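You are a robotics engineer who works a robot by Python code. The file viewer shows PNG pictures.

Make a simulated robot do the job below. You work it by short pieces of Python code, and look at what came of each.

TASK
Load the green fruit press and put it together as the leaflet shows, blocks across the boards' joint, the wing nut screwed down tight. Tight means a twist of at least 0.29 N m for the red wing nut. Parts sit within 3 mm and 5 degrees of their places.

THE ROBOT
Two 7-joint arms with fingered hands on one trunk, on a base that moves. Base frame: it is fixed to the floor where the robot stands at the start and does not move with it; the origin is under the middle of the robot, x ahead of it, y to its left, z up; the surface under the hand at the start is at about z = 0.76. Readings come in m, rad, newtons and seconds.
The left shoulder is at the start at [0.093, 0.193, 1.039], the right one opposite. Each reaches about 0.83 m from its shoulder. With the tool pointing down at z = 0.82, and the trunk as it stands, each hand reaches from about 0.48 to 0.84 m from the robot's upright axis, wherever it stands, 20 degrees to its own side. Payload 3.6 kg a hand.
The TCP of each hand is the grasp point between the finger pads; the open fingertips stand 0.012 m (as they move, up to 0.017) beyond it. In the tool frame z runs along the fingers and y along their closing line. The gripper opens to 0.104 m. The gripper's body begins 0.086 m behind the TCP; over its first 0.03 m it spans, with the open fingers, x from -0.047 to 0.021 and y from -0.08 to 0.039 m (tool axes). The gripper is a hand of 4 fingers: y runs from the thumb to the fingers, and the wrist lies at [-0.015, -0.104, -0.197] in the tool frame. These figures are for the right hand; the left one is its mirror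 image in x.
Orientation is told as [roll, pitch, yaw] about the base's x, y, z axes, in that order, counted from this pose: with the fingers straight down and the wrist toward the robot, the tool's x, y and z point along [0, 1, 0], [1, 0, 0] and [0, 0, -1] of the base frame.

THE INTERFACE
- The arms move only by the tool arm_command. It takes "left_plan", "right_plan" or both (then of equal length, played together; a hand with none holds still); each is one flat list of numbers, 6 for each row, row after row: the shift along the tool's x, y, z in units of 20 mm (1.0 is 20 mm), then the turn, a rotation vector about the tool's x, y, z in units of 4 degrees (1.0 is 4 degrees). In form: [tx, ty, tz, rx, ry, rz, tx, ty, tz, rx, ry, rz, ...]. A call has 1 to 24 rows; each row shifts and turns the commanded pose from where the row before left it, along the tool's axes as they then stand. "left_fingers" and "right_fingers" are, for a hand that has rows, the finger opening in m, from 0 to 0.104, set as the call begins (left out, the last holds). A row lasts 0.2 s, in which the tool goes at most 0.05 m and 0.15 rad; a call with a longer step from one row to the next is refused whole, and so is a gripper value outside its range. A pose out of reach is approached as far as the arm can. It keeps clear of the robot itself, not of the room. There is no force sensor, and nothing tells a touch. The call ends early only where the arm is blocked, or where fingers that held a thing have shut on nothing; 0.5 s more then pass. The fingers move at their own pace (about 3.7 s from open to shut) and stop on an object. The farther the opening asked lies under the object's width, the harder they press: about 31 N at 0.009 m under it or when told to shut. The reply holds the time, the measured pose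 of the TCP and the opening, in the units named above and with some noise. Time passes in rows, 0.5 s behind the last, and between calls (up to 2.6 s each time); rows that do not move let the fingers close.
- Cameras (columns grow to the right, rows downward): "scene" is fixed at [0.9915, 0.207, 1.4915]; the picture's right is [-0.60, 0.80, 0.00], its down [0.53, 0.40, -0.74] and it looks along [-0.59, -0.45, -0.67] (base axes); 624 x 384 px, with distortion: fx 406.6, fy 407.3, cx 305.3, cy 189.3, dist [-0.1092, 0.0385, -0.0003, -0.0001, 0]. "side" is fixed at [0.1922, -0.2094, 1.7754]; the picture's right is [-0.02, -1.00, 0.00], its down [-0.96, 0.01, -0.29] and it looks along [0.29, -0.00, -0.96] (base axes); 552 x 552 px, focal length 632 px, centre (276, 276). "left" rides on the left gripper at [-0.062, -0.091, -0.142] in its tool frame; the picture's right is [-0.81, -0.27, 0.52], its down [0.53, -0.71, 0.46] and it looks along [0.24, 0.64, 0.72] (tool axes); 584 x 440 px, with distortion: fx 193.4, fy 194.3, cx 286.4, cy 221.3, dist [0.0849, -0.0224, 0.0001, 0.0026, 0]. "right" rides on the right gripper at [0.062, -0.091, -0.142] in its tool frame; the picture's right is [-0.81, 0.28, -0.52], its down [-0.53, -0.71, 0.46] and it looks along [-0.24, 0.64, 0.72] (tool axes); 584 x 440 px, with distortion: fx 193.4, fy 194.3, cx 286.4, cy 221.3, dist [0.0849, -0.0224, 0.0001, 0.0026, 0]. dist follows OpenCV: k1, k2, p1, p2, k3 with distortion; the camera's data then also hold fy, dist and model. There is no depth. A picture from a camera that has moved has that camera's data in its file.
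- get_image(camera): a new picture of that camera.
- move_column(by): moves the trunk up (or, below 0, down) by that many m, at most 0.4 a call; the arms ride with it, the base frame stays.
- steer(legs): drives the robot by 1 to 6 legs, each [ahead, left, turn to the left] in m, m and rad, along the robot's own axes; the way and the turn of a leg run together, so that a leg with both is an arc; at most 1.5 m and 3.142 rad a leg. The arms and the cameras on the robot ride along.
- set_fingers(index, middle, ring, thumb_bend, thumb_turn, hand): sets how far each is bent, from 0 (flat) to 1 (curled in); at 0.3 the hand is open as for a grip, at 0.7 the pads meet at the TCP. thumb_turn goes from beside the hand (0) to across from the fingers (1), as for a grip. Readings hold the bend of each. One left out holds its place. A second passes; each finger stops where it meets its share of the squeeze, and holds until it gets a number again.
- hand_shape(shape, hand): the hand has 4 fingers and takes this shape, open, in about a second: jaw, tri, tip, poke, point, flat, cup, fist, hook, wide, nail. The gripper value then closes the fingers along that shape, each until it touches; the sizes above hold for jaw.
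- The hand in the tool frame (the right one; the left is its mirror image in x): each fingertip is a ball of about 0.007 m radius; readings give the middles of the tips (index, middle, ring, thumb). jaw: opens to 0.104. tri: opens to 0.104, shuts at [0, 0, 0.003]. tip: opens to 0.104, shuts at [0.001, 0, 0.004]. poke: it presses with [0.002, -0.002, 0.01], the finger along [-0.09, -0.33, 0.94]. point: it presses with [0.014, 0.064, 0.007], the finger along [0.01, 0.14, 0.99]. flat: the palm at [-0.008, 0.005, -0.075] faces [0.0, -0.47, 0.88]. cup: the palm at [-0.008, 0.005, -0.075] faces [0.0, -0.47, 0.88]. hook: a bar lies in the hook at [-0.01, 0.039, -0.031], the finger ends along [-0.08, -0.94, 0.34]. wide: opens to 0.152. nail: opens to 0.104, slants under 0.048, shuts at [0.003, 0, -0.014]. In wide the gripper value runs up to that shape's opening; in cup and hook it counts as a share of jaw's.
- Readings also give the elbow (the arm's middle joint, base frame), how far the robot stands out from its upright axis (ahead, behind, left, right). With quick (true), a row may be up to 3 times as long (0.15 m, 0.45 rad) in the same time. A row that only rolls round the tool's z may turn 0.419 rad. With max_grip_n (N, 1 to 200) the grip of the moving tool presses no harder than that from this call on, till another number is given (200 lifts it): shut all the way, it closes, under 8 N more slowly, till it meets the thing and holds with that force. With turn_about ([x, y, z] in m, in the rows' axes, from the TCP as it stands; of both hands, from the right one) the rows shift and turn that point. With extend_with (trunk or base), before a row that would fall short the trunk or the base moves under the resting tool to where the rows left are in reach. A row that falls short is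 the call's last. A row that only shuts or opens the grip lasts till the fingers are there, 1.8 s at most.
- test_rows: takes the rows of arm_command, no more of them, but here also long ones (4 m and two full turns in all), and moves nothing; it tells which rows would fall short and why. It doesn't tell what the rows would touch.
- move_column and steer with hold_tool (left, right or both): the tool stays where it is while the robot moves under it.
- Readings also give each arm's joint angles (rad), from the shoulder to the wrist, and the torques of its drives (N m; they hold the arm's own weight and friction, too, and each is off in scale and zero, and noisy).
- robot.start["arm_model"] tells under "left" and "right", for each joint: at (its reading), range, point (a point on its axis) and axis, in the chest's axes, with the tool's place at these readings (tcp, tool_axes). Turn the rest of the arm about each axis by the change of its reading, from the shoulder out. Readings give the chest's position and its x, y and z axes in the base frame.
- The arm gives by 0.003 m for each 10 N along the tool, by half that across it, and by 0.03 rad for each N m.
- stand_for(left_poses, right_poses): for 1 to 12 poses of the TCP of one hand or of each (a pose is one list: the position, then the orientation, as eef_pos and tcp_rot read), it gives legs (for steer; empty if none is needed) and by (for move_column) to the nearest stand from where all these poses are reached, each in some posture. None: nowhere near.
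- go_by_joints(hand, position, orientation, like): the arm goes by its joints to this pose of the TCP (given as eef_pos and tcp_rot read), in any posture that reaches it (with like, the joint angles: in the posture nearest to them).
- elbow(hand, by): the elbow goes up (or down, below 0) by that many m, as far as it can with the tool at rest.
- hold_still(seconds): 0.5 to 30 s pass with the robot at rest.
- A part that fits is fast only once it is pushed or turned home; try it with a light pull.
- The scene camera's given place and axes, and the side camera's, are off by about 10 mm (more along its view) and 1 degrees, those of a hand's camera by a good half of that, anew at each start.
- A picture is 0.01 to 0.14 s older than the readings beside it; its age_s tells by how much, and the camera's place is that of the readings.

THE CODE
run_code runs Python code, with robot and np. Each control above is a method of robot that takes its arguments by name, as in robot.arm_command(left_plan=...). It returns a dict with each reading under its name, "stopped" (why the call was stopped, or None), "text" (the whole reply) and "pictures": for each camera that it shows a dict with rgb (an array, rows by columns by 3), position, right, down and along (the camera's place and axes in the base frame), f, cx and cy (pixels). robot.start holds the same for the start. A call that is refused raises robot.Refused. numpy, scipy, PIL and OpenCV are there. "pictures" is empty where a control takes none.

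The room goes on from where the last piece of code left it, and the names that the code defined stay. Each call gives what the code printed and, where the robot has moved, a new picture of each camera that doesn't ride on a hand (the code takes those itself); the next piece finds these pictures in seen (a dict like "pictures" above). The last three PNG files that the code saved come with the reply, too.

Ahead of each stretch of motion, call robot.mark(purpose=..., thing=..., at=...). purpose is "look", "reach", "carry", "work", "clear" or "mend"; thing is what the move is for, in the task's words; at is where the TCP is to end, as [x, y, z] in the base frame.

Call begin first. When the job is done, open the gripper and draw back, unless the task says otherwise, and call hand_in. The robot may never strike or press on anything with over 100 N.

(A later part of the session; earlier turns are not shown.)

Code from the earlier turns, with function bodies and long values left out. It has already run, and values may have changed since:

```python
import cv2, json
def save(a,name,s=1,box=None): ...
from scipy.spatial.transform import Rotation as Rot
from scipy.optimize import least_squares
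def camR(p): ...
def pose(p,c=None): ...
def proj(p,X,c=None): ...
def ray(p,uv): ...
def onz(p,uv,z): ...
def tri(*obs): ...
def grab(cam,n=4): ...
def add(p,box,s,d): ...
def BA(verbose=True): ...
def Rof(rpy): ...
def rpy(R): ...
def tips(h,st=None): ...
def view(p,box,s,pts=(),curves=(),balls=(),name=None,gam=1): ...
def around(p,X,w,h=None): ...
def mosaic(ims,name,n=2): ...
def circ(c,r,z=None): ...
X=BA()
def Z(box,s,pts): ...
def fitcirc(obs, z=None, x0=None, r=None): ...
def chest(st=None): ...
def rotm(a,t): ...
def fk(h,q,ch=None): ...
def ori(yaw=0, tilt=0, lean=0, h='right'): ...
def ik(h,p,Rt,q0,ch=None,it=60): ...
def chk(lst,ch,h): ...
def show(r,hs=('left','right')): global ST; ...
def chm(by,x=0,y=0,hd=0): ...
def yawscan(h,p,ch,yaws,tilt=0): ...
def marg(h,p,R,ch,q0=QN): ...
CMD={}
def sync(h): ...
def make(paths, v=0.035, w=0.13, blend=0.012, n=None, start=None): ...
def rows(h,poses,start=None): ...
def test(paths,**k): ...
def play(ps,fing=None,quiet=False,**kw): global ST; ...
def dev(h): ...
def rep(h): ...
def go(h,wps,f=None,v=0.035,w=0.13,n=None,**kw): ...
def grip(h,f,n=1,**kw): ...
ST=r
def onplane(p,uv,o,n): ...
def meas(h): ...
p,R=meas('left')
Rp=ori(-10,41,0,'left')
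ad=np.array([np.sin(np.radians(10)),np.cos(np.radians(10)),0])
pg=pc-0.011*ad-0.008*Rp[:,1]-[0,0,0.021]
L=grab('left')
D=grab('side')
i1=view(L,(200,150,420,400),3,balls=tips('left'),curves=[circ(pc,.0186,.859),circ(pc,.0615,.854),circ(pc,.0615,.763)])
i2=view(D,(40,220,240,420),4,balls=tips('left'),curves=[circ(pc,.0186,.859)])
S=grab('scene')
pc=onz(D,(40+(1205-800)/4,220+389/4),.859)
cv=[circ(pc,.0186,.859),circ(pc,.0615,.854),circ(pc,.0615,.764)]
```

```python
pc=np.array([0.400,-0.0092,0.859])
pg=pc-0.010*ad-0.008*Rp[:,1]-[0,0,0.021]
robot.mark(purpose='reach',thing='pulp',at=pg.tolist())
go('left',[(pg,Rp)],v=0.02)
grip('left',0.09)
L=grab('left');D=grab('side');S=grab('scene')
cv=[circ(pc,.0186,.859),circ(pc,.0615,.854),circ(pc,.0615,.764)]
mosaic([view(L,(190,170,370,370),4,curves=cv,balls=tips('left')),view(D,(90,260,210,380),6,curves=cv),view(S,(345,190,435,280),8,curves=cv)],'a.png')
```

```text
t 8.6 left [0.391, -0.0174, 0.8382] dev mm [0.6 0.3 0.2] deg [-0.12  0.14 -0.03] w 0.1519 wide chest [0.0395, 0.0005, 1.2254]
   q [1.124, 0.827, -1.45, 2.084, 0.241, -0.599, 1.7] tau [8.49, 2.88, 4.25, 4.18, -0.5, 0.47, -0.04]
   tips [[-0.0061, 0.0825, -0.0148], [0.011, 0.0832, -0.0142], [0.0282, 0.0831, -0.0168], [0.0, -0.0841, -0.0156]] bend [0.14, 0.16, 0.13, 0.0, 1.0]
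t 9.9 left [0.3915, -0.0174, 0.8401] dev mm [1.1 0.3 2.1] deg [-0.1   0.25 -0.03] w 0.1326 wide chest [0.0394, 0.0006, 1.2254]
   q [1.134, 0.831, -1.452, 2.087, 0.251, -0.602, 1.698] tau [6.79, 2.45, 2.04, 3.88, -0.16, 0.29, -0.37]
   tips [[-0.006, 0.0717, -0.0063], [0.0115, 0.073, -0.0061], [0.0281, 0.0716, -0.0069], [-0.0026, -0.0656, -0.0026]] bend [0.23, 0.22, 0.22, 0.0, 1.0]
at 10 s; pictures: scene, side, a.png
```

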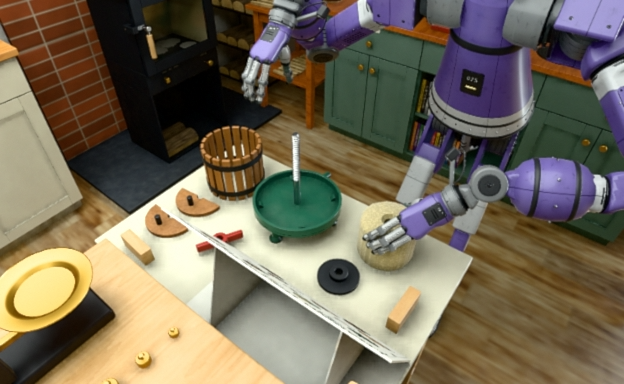

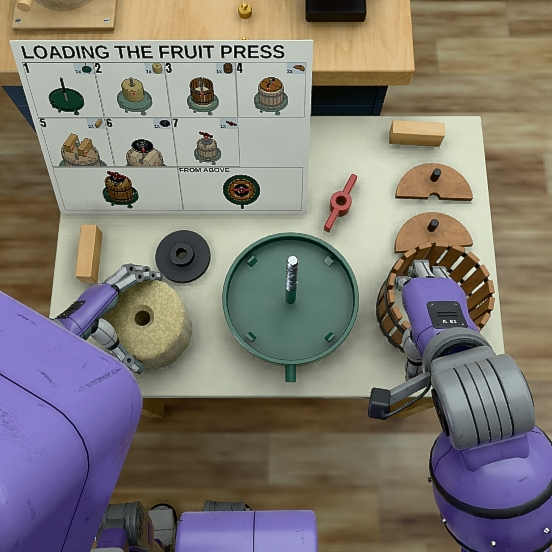

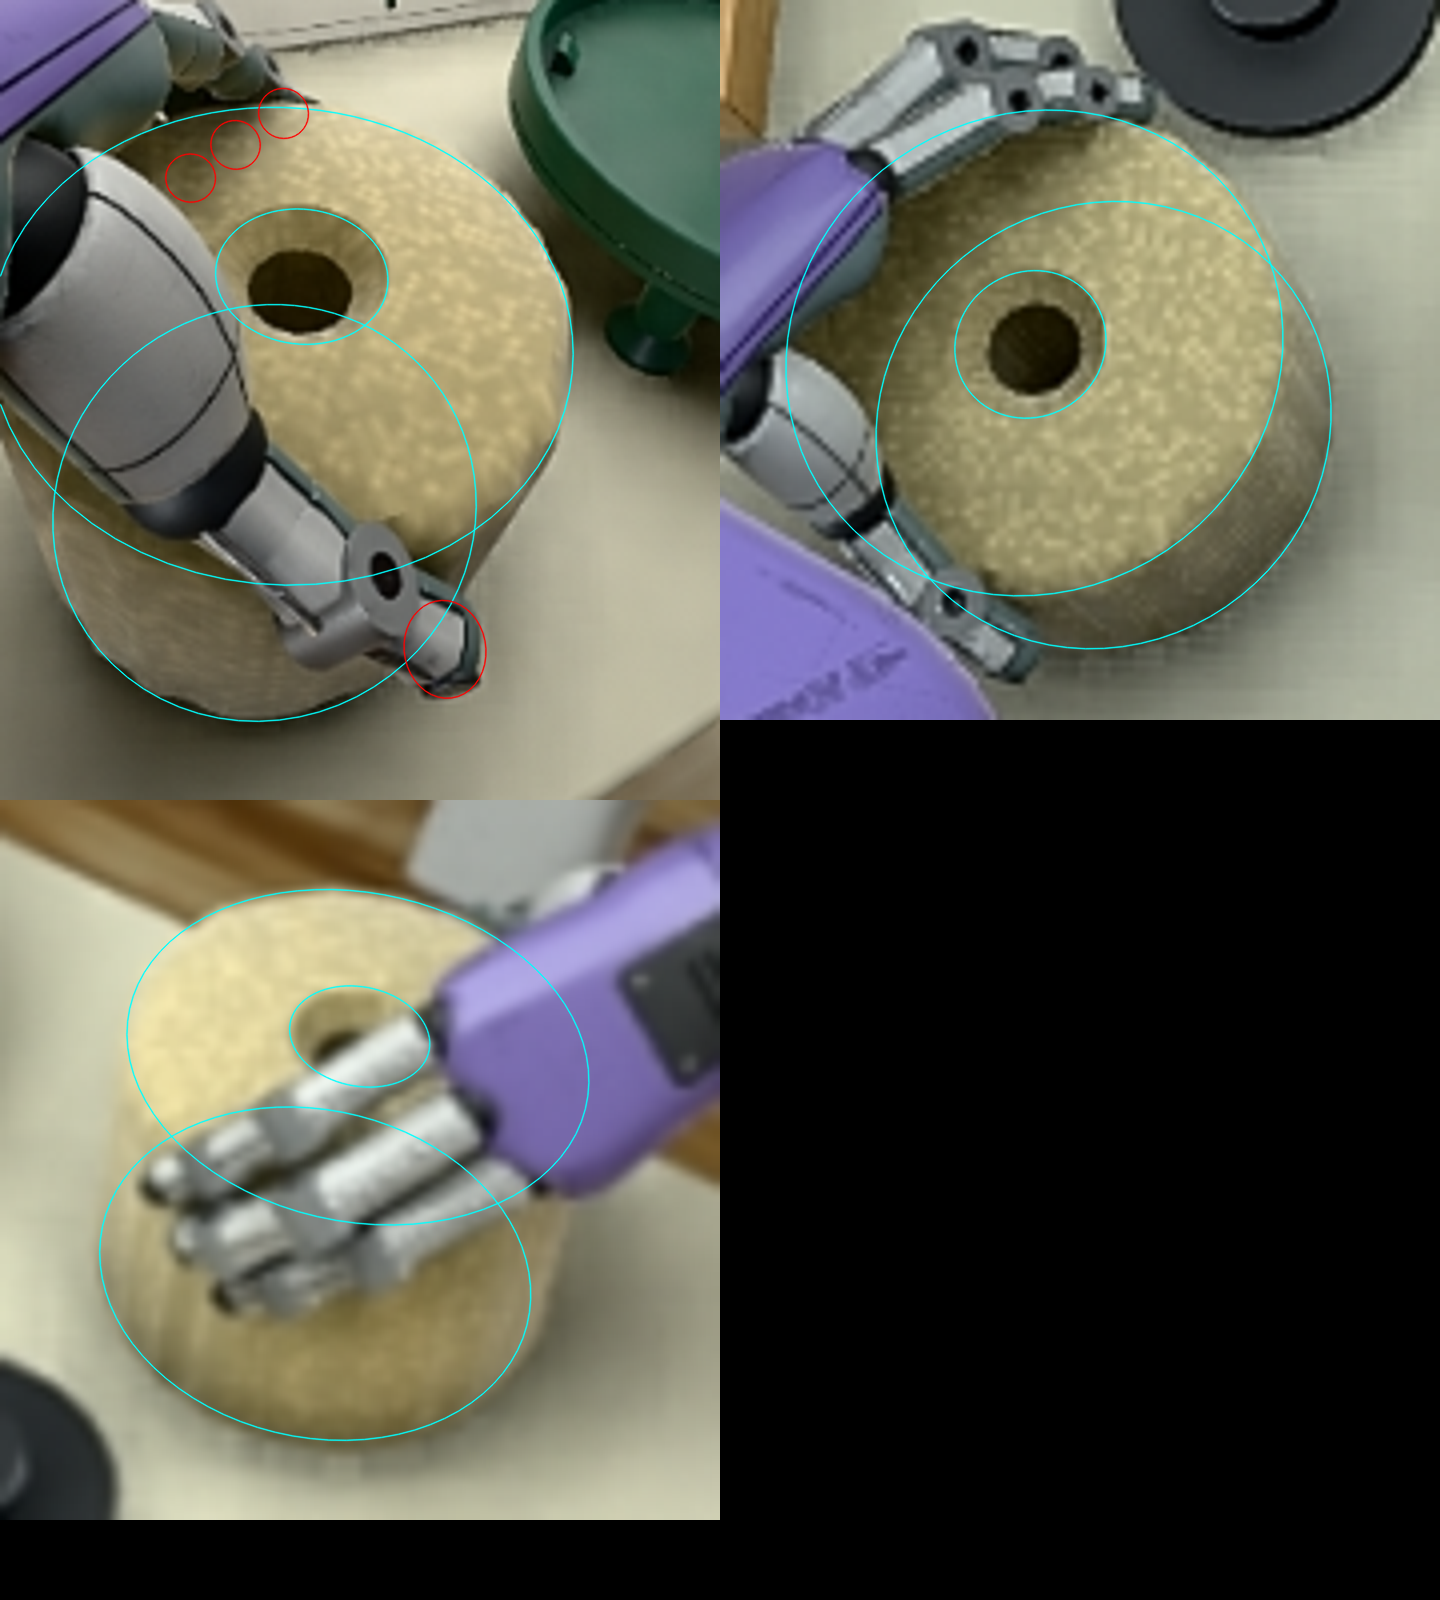

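```python
Lg=L; pm,Rm=meas('left'); pulp_t=Rm.T@(pc-pm); up_t=Rm.T@np.array([0,0,1.])
def circ3(c,n,r):
    e=np.cross(n,[0.3,0.9,0.1]); e/=np.linalg.norm(e); g=np.cross(n,e); th=np.linspace(0,2*np.pi,80)[:,None]; return c+r*(e*np.cos(th)+g*np.sin(th))
def pulpcv():
    p,R=meas('left'); c=p+R@pulp_t; n=R@up_t
    return [circ3(c,n,.0186),circ3(c-.005*n,n,.0615),circ3(c-.095*n,n,.0615)]
robot.mark(purpose='carry',thing='pulp',at=[0.427,-0.238,0.892])
go('left',[(pg+[0,0,0.022],None)],v=0.008)
L=grab('left');D=grab('side');S=grab('scene');cv=pulpcv()
mosaic([view(L,(190,170,370,370),4,curves=cv,balls=tips('left')),view(D,(90,260,210,380),6,curves=cv),view(S,(345,190,435,280),8,curves=cv)],'a.png')
```

```text
t 11.4 left [0.3908, -0.0162, 0.8602] dev mm [0.4 1.5 0.2] deg [-0.01  0.06  0.03] w 0.124 wide chest [0.0408, 0.0, 1.2252]
   q [1.159, 0.848, -1.44, 2.147, 0.288, -0.651, 1.691] tau [12.38, 0.79, 8.48, 7.27, -0.87, 2.21, 0.12]
   tips [[-0.0055, 0.0646, -0.0023], [0.0123, 0.0668, -0.0015], [0.0281, 0.0661, -0.0038], [0.0022, -0.0695, -0.0042]] bend [0.28, 0.26, 0.26, 0.0, 1.0]
at 11 s; pictures: scene, side, a.png
```

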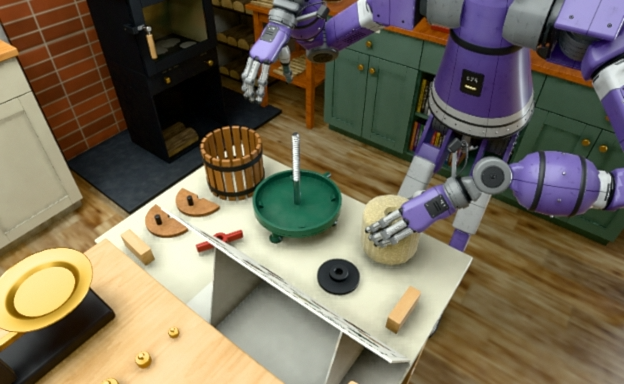

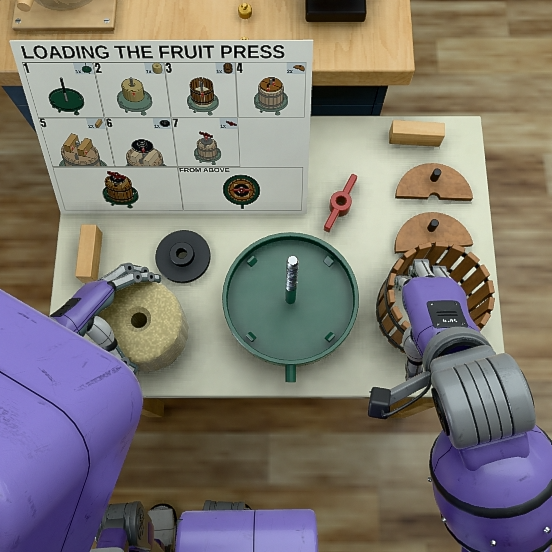

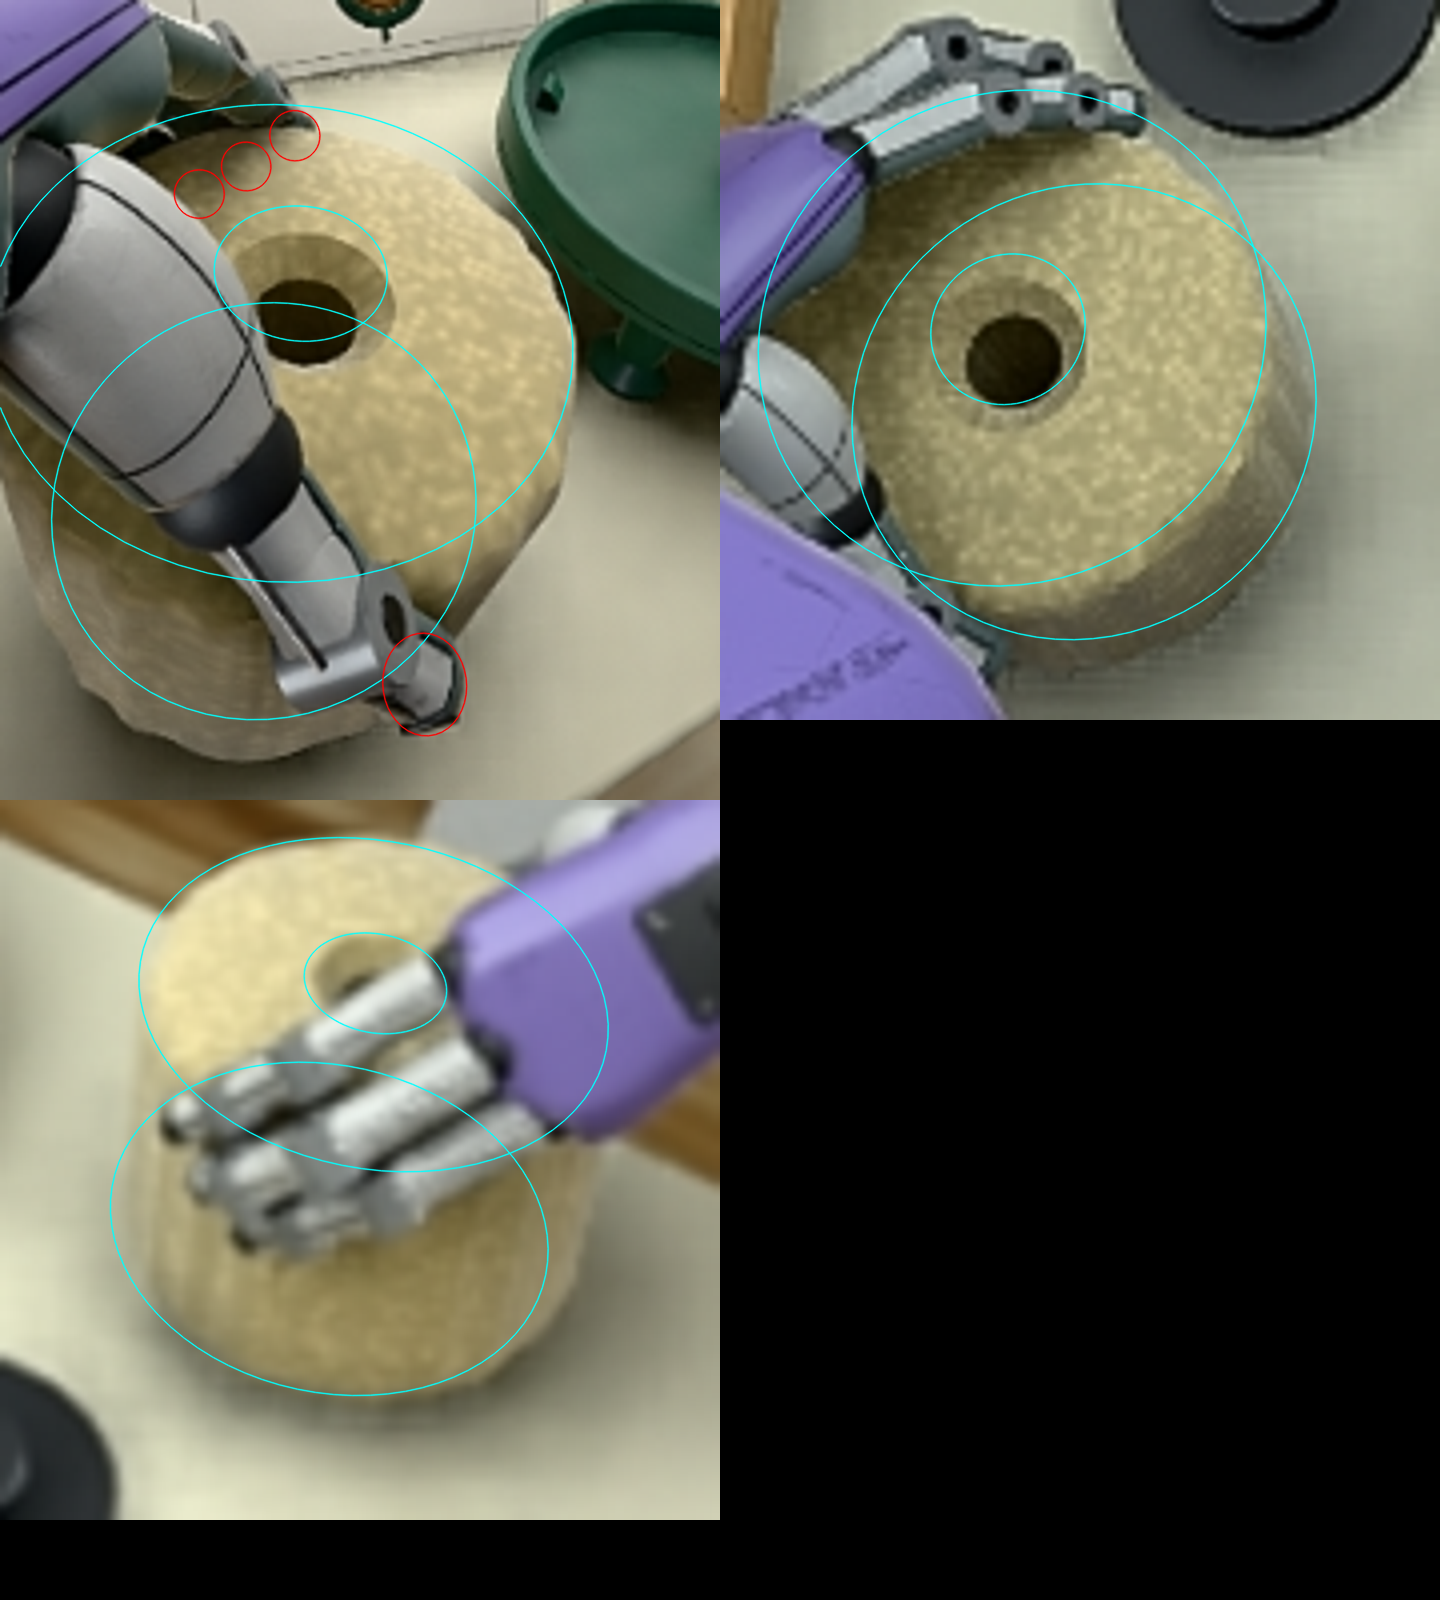

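```python
La=L
def holec(p,c,r=22,th=75):
    x0,y0=int(c[0]-r),int(c[1]-r); a=p['rgb'][y0:y0+2*r,x0:x0+2*r]; m=((a[...,0]<th)&(a[...,2]<th*0.55)).astype(np.uint8)
    n,lab,stt,cen=cv2.connectedComponentsWithStats(m); k=1+np.argmax(stt[1:,4]); return cen[k]+[x0+.5,y0+.5],stt[k,4]
print(holec(La,(267,251)))
go('left',[(pg+[0,0,0.055],None)],v=0.012)
L=grab('left');D=grab('side');S=grab('scene');print(holec(L,(267,251)))
p,R=meas('left'); hd=holec(D,proj(D,p+R@pulp_t)[0]+[0,4],14); print(hd); hc=tri((L,holec(L,(267,251))[0]),(D,hd[0])); print(hc, R.T@(hc+[0,0,.0078]-p),pulp_t)
pulp_t=R.T@(hc+[0,0,.0078]-p)
cv=pulpcv()
mosaic([view(L,(190,170,370,370),4,curves=cv,balls=tips('left')),view(D,(80,260,200,380),6,curves=cv),view(S,(350,180,440,270),8,curves=cv)],'a.png')
```

```text
(array([266.637, 250.488]), np.int32(416))
t 12.9 left [0.3924, -0.0174, 0.8929] dev mm [ 2.   0.3 -0.1] deg [-0.01  0.06 -0.03] w 0.1219 wide chest [0.0409, 0.0, 1.2252]
   q [1.22, 0.869, -1.417, 2.225, 0.37, -0.719, 1.677] tau [13.55, 2.22, 7.9, 6.77, -0.87, 2.27, 0.1]
   tips [[-0.0055, 0.0646, -0.0023], [0.0121, 0.0661, -0.0006], [0.0297, 0.0643, -0.0032], [0.0, -0.0703, -0.0044]] bend [0.28, 0.26, 0.27, 0.0, 0.98]
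(array([267.915 , 251.0218]), np.int32(412))
(array([134.9348, 315.3551]), np.int32(207))
[ 0.3918 -0.0099  0.9033] [-0.0064 -0.0019 -0.0184] [-0.0053  0.0069 -0.0205]
at 13 s; pictures: scene, side, a.png
```

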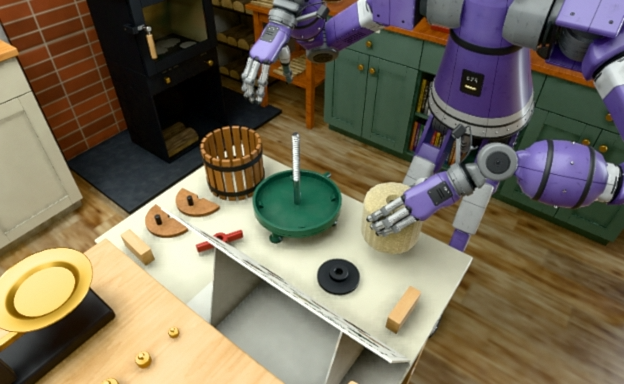

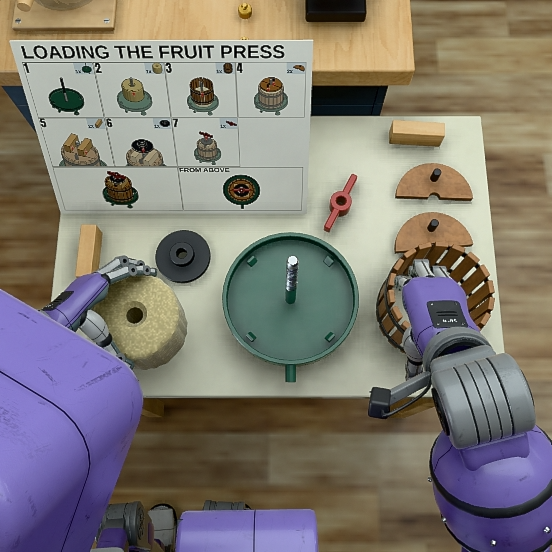

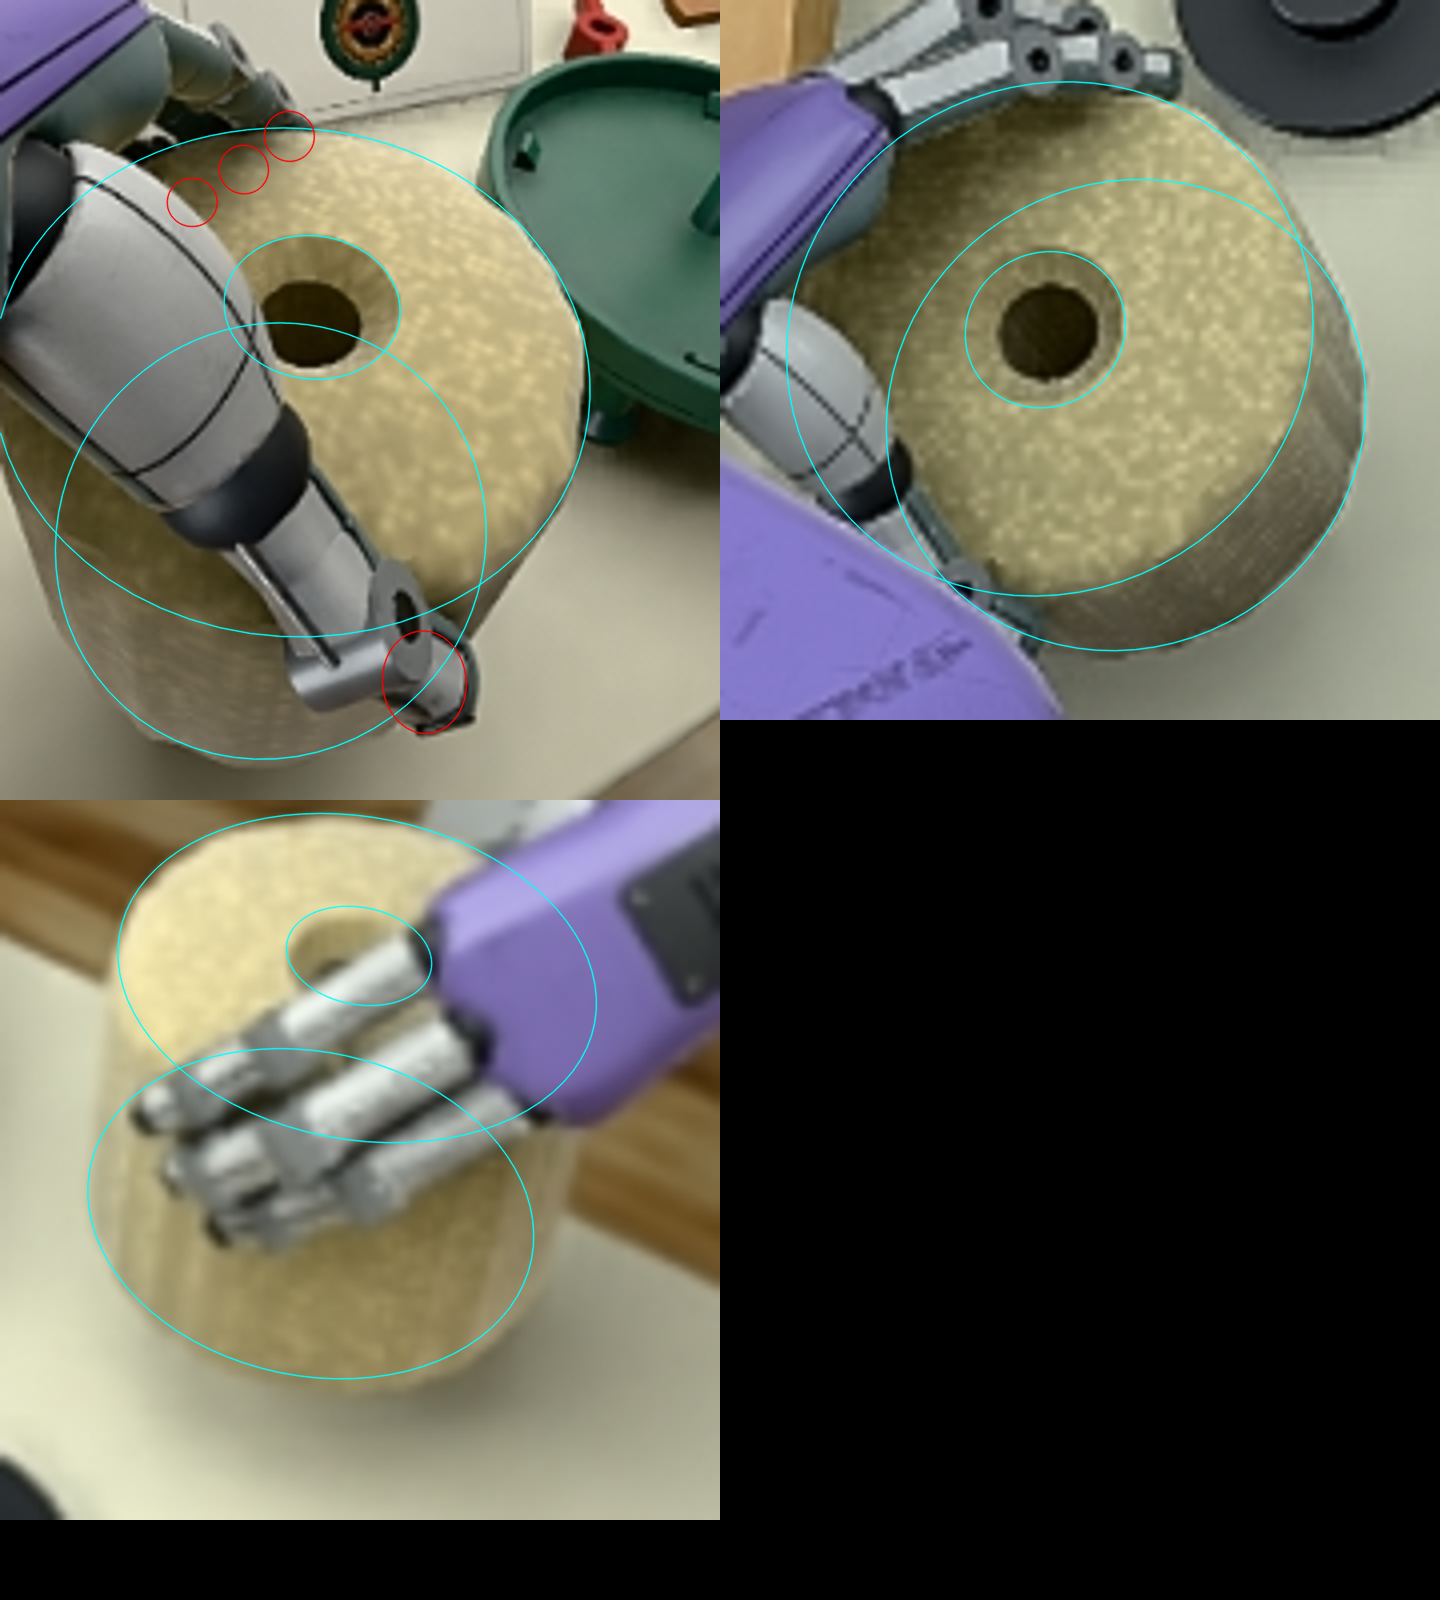

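```python
Lb=L
go('left',[(pg+[0,0,0.085],None)],v=0.01)
L=grab('left');print(holec(L,(267,251)))
mosaic([view(q,(190,170,370,370),3) for q in (La,Lb,L)],'a.png',3)
```

```text
t 14.4 left [0.3913, -0.0189, 0.9242] dev mm [ 0.9 -1.2  1.2] deg [-0.01  0.06  0.03] w 0.1214 wide chest [0.041, -0.0001, 1.2248]
   q [1.295, 0.885, -1.412, 2.29, 0.442, -0.78, 1.686] tau [14.14, 1.15, 7.89, 6.51, -0.97, 2.11, 0.07]
   tips [[-0.005, 0.0641, -0.0014], [0.0121, 0.0661, -0.0006], [0.0297, 0.0643, -0.0032], [0.0002, -0.069, -0.0042]] bend [0.28, 0.26, 0.27, 0.0, 0.98]
(array([267.5218, 251.4466]), np.int32(412))
at 14 s; pictures: scene, side, a.png
```

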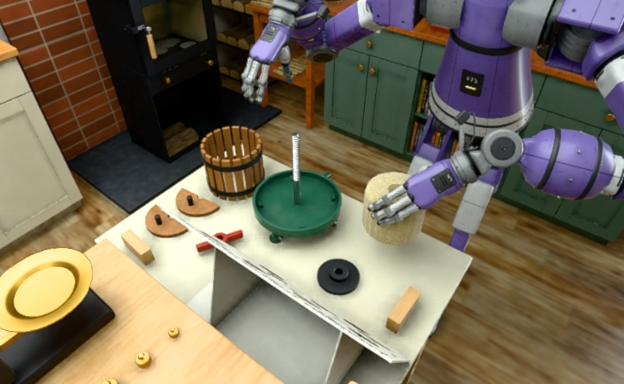

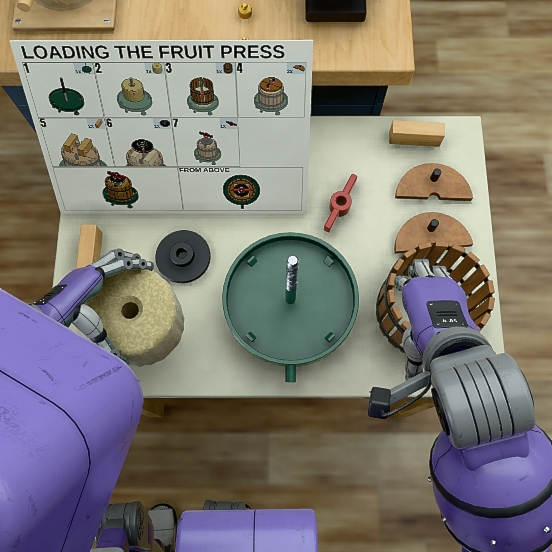

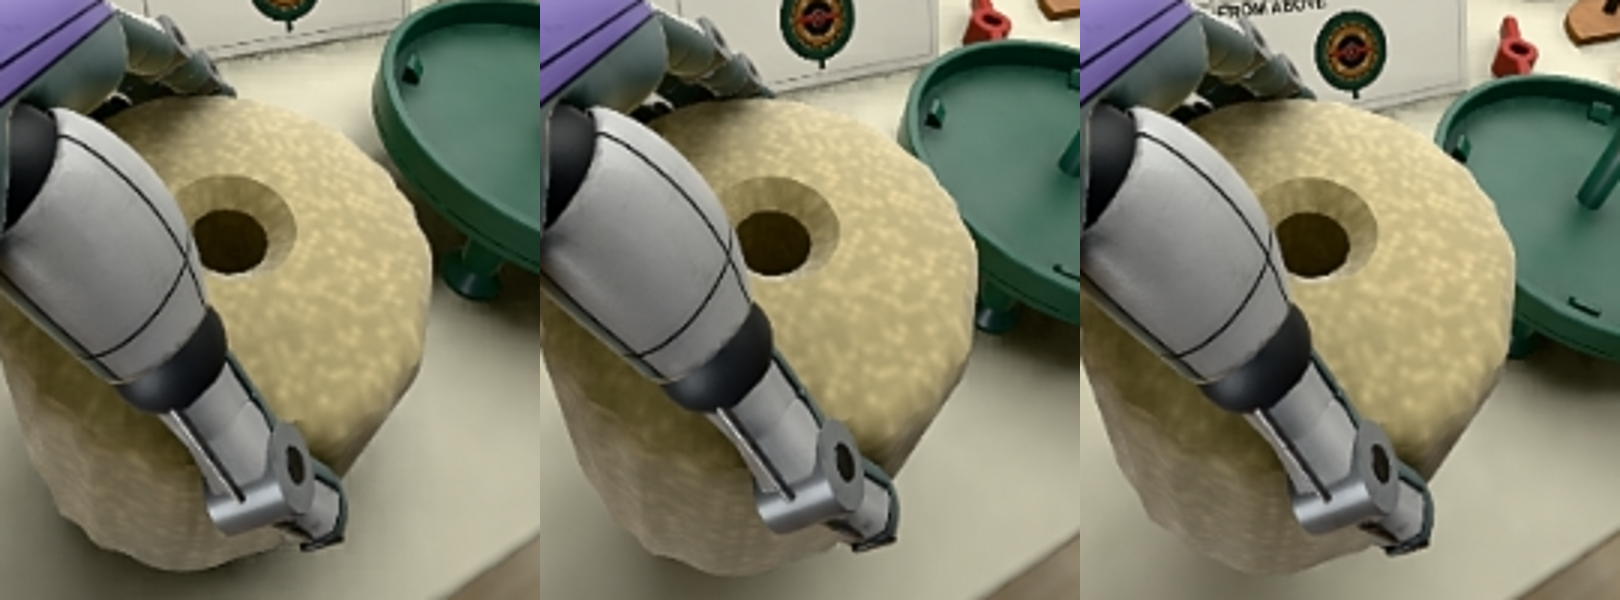

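```python
SP=X['sp'].copy()
Rq=ori(-22,41,0,'left'); pq=SP+[0,0,0.099+0.016]-Rq@pulp_t; print(pq)
wps=[((0.40,-0.085,1.05),ori(-14,41,0,'left')),((0.412,-0.135,1.112),ori(-18,41,0,'left')),(pq,Rq)]
test({'left':wps})
go('left',wps,v=0.022)
L=grab('left');D=grab('side');S=grab('scene');Rr=grab('right');print(holec(L,(267,251)))
cv=pulpcv()
def multi(pics,c,ws,cv=(),pts=(),balls=(),name='a.png',size=750,gam=1):
    ims=[];B={}
    for p,w in zip(pics,ws):
        b=around(p,c,w); B[p['name']]=(b,size/w); ims.append(view(p,b,size/w,curves=cv,pts=pts,balls=balls,gam=gam))
    mosaic(ims,name); global MB; MB=(pics,B,size); print({k:v[0] for k,v in B.items()})
def MP(pts):
    # mosaic coords -> [(pic,uv)]
    pics,B,size=MB; o=[]
    for U,V in pts:
        p=pics[int(V//size)*2+int(U//size)]; b,s=B[p['name']]; o.append((p,np.array([b[0]+(U%size)/s,b[1]+(V%size)/s])))
    return o
multi([L,D,S,Rr],SP+[0,0,.055],[220,170,130,200],cv,[SP])
```

```text
[ 0.4352 -0.2378  1.1054]
every row is in reach
left fingertips at the last pose, as now bent (base frame): [[0.494, -0.264, 1.111], [0.5, -0.254, 1.099], [0.503, -0.24, 1.089], [0.372, -0.209, 1.108]]
t 18.3 left [0.4359, -0.2375, 1.1055] dev mm [0.7 0.3 0.1] deg [ 0.08 -0.03 -0.  ] w 0.1207 wide chest [0.0408, -0.0003, 1.2254]
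   q [1.82, 0.15, -1.314, 1.778, 0.998, -1.016, 1.532] tau [18.74, -0.62, 10.81, 1.93, -1.1, 2.5, 0.21]
   tips [[-0.005, 0.0656, -0.0014], [0.0125, 0.0664, -0.001], [0.0294, 0.0643, -0.0021], [0.0019, -0.0703, -0.004]] bend [0.28, 0.26, 0.27, 0.02, 0.99]
(array([267.0887, 251.7562]), np.int32(406))
{'left': (154, 171, 374, 391), 'side': (208, 161, 378, 331), 'scene': (229, 45, 359, 175), 'right': (111, 0, 311, 200)}
at 18 s; pictures: scene, side, a.png
```

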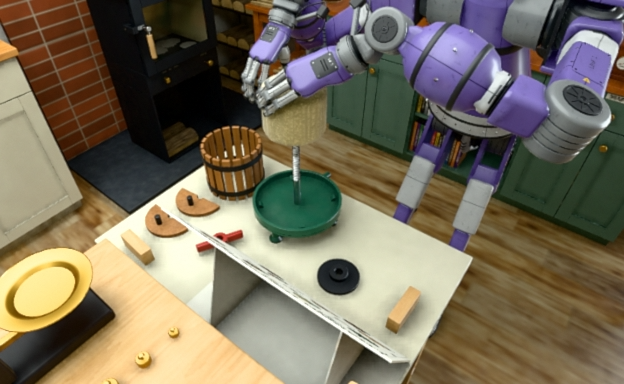

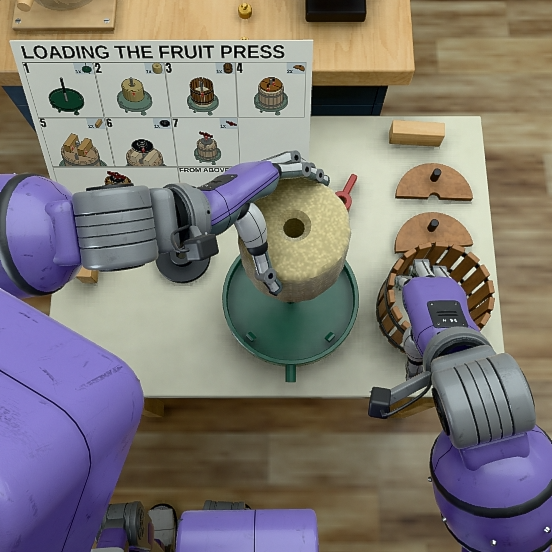

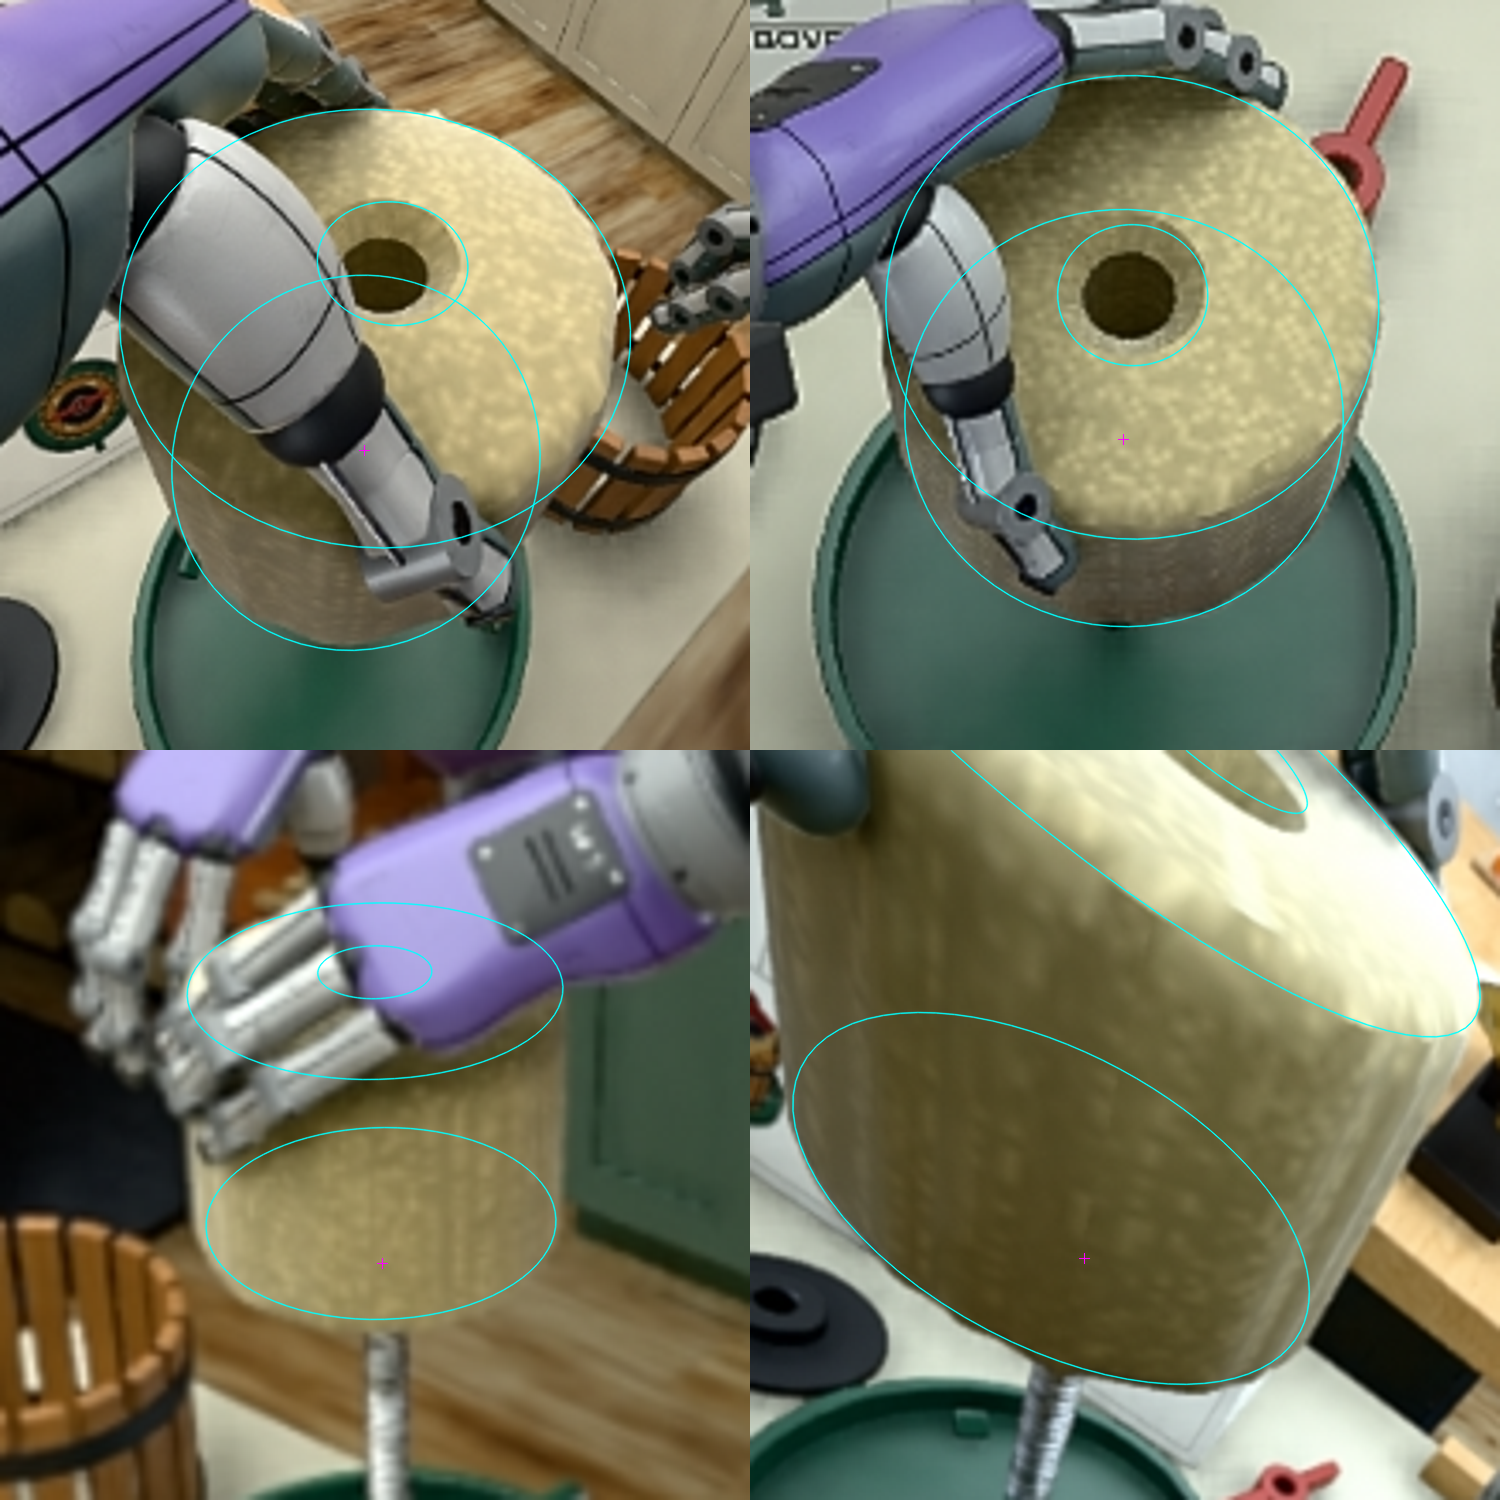

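```python
sil=MP([(120,400),(150,470),(200,570),(260,625),(350,645),(480,140),(580,230),(615,330),(590,440),(1375,300),(1350,450),(1290,550),(1120,628),(960,555),(900,450),(1320,150),(188,1180),(200,1250),(260,1305),(340,1330),(440,1328),(520,1290),(565,1200),(567,1080),(770,950),(785,1100),(850,1230),(960,1330),(1100,1385),(1200,1392),(1310,1340),(1400,1190),(1470,1050)])
hL=holec(L,(267,251))[0]; hD=holec(D,(294,228),16)[0]
def sd(hull,uv): return cv2.pointPolygonTest(hull,(float(uv[0]),float(uv[1])),True)
def f(x):
    n=np.array([x[3],x[4],1.]);n/=np.linalg.norm(n); b=x[:3]; r=x[5]
    Pn=np.r_[circ3(b,n,r-.007),circ3(b+.004*n,n,r-.002),circ3(b+.012*n,n,r),circ3(b+.087*n,n,r),circ3(b+.095*n,n,r-.002),circ3(b+.099*n,n,r-.007)]
    H={p['name']:cv2.convexHull(proj(p,Pn).astype(np.float32)) for p in (L,D,S,Rr)}
    o=[sd(H[p['name']],uv)*np.linalg.norm(pose(p)[0]-b)/p['f']*1000 for p,uv in sil]
    return np.r_[o,(proj(L,b+.0912*n)[0]-hL)*1.5,(proj(D,b+.0912*n)[0]-hD)*2.5]
def lsq(f,x0,h=2e-4,**k):
    x0=np.array(x0,float)
    J=lambda x:np.array([(f(x+h*e)-f(x-h*e))/(2*h) for e in np.eye(len(x))]).T
    return least_squares(f,x0,J,**k)
s=lsq(f,[SP[0],SP[1],1.022,0,0,.063]); print(s.x,s.x[:3]-SP,np.degrees(s.x[3:5]),s.fun.round(1))
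```

```text
[ 0.4383 -0.2308  1.0199  0.0227  0.0072  0.0638] [ 0.0022 -0.0005  0.0113] [1.3017 0.4109] [-0.5  0.3  1.8  1.3  2.   1.1  3.2  0.9  0.1  2.   0.6  2.3 -0.6  0.3 -0.7 -0.5 -0.7 -0.4  2.6  1.7 -0.1 -0.  -2.3 -2.1 -1.7 -0.5  0.1 -2.5 -1.3  0.1 -0.9
 -2.3 -1.6 -1.8  1.   0.7  1.6]
at 18 s; pictures: none, as the robot has not moved
```

```python
Rq2=Rot.from_rotvec(np.radians([0.2,-0.8,0])).as_matrix()@Rq
pq2=pq+[-0.003,0,0]
go('left',[(pq2+[0,0,-0.008],Rq2),(pq2+[0,0,-0.04],None)],v=0.008)
L=grab('left');print(holec(L,(267,251)))
```

```text
t 20.7 left [0.4331, -0.2384, 1.0656] dev mm [ 0.9 -0.6  0.2] deg [0.05 0.27 0.  ] w 0.1198 wide chest [0.0409, -0.0003, 1.2253]
   q [1.745, 0.161, -1.363, 1.796, 0.897, -0.977, 1.55] tau [18.23, -1.89, 10.63, 2.81, -1.11, 2.34, 0.13]
   tips [[-0.005, 0.0656, -0.0014], [0.0125, 0.0664, -0.001], [0.0294, 0.0643, -0.0021], [0.0001, -0.0687, -0.0033]] bend [0.28, 0.26, 0.27, 0.06, 0.98]
(array([267.835 , 251.0468]), np.int32(406))
at 21 s; pictures: scene, side
```

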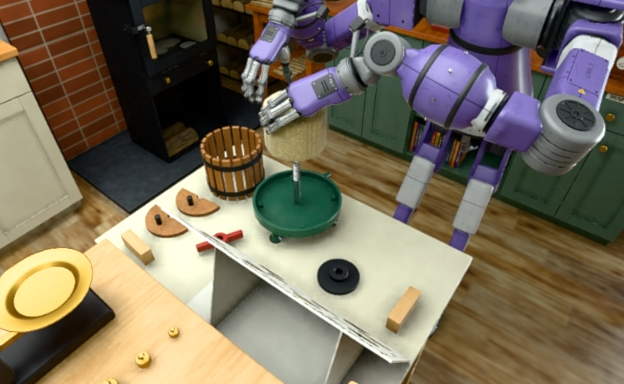

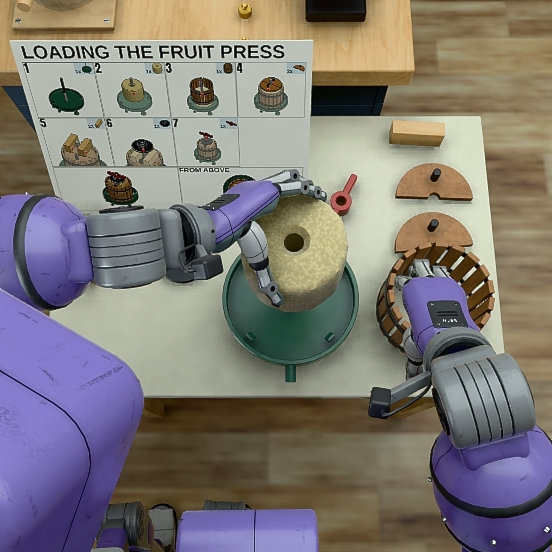

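```python
go('left',[((pq2[0],pq2[1],0.918),None)],v=0.018)
L=grab('left');D=grab('side');S=grab('scene');Rr=grab('right')
zt=ST['left_eef_pos'][2]+0.0145
multi([L,D,S,Rr],np.r_[SP[:2],zt],[220,120,130,160],[circ(SP,.0186,zt),circ(SP,.0625,zt-.006),circ(SP,.0625,zt-.094)],[SP])
```

```text
t 23.3 left [0.4314, -0.2368, 0.9185] dev mm [-0.8  1.   0.5] deg [0.05 0.27 0.  ] w 0.1199 wide chest [0.041, -0.0003, 1.225]
   q [1.48, 0.169, -1.515, 1.663, 0.618, -0.749, 1.536] tau [17.86, -4.06, 9.99, 5.71, -0.68, 2.42, 0.09]
   tips [[-0.005, 0.0656, -0.0014], [0.0125, 0.0664, -0.001], [0.0294, 0.0643, -0.0021], [0.0001, -0.0687, -0.0033]] bend [0.28, 0.26, 0.27, 0.07, 0.98]
{'left': (157, 134, 377, 354), 'side': (231, 217, 351, 337), 'scene': (231, 97, 361, 227), 'right': (109, 98, 269, 258)}
at 23 s; pictures: scene, side, a.png
```

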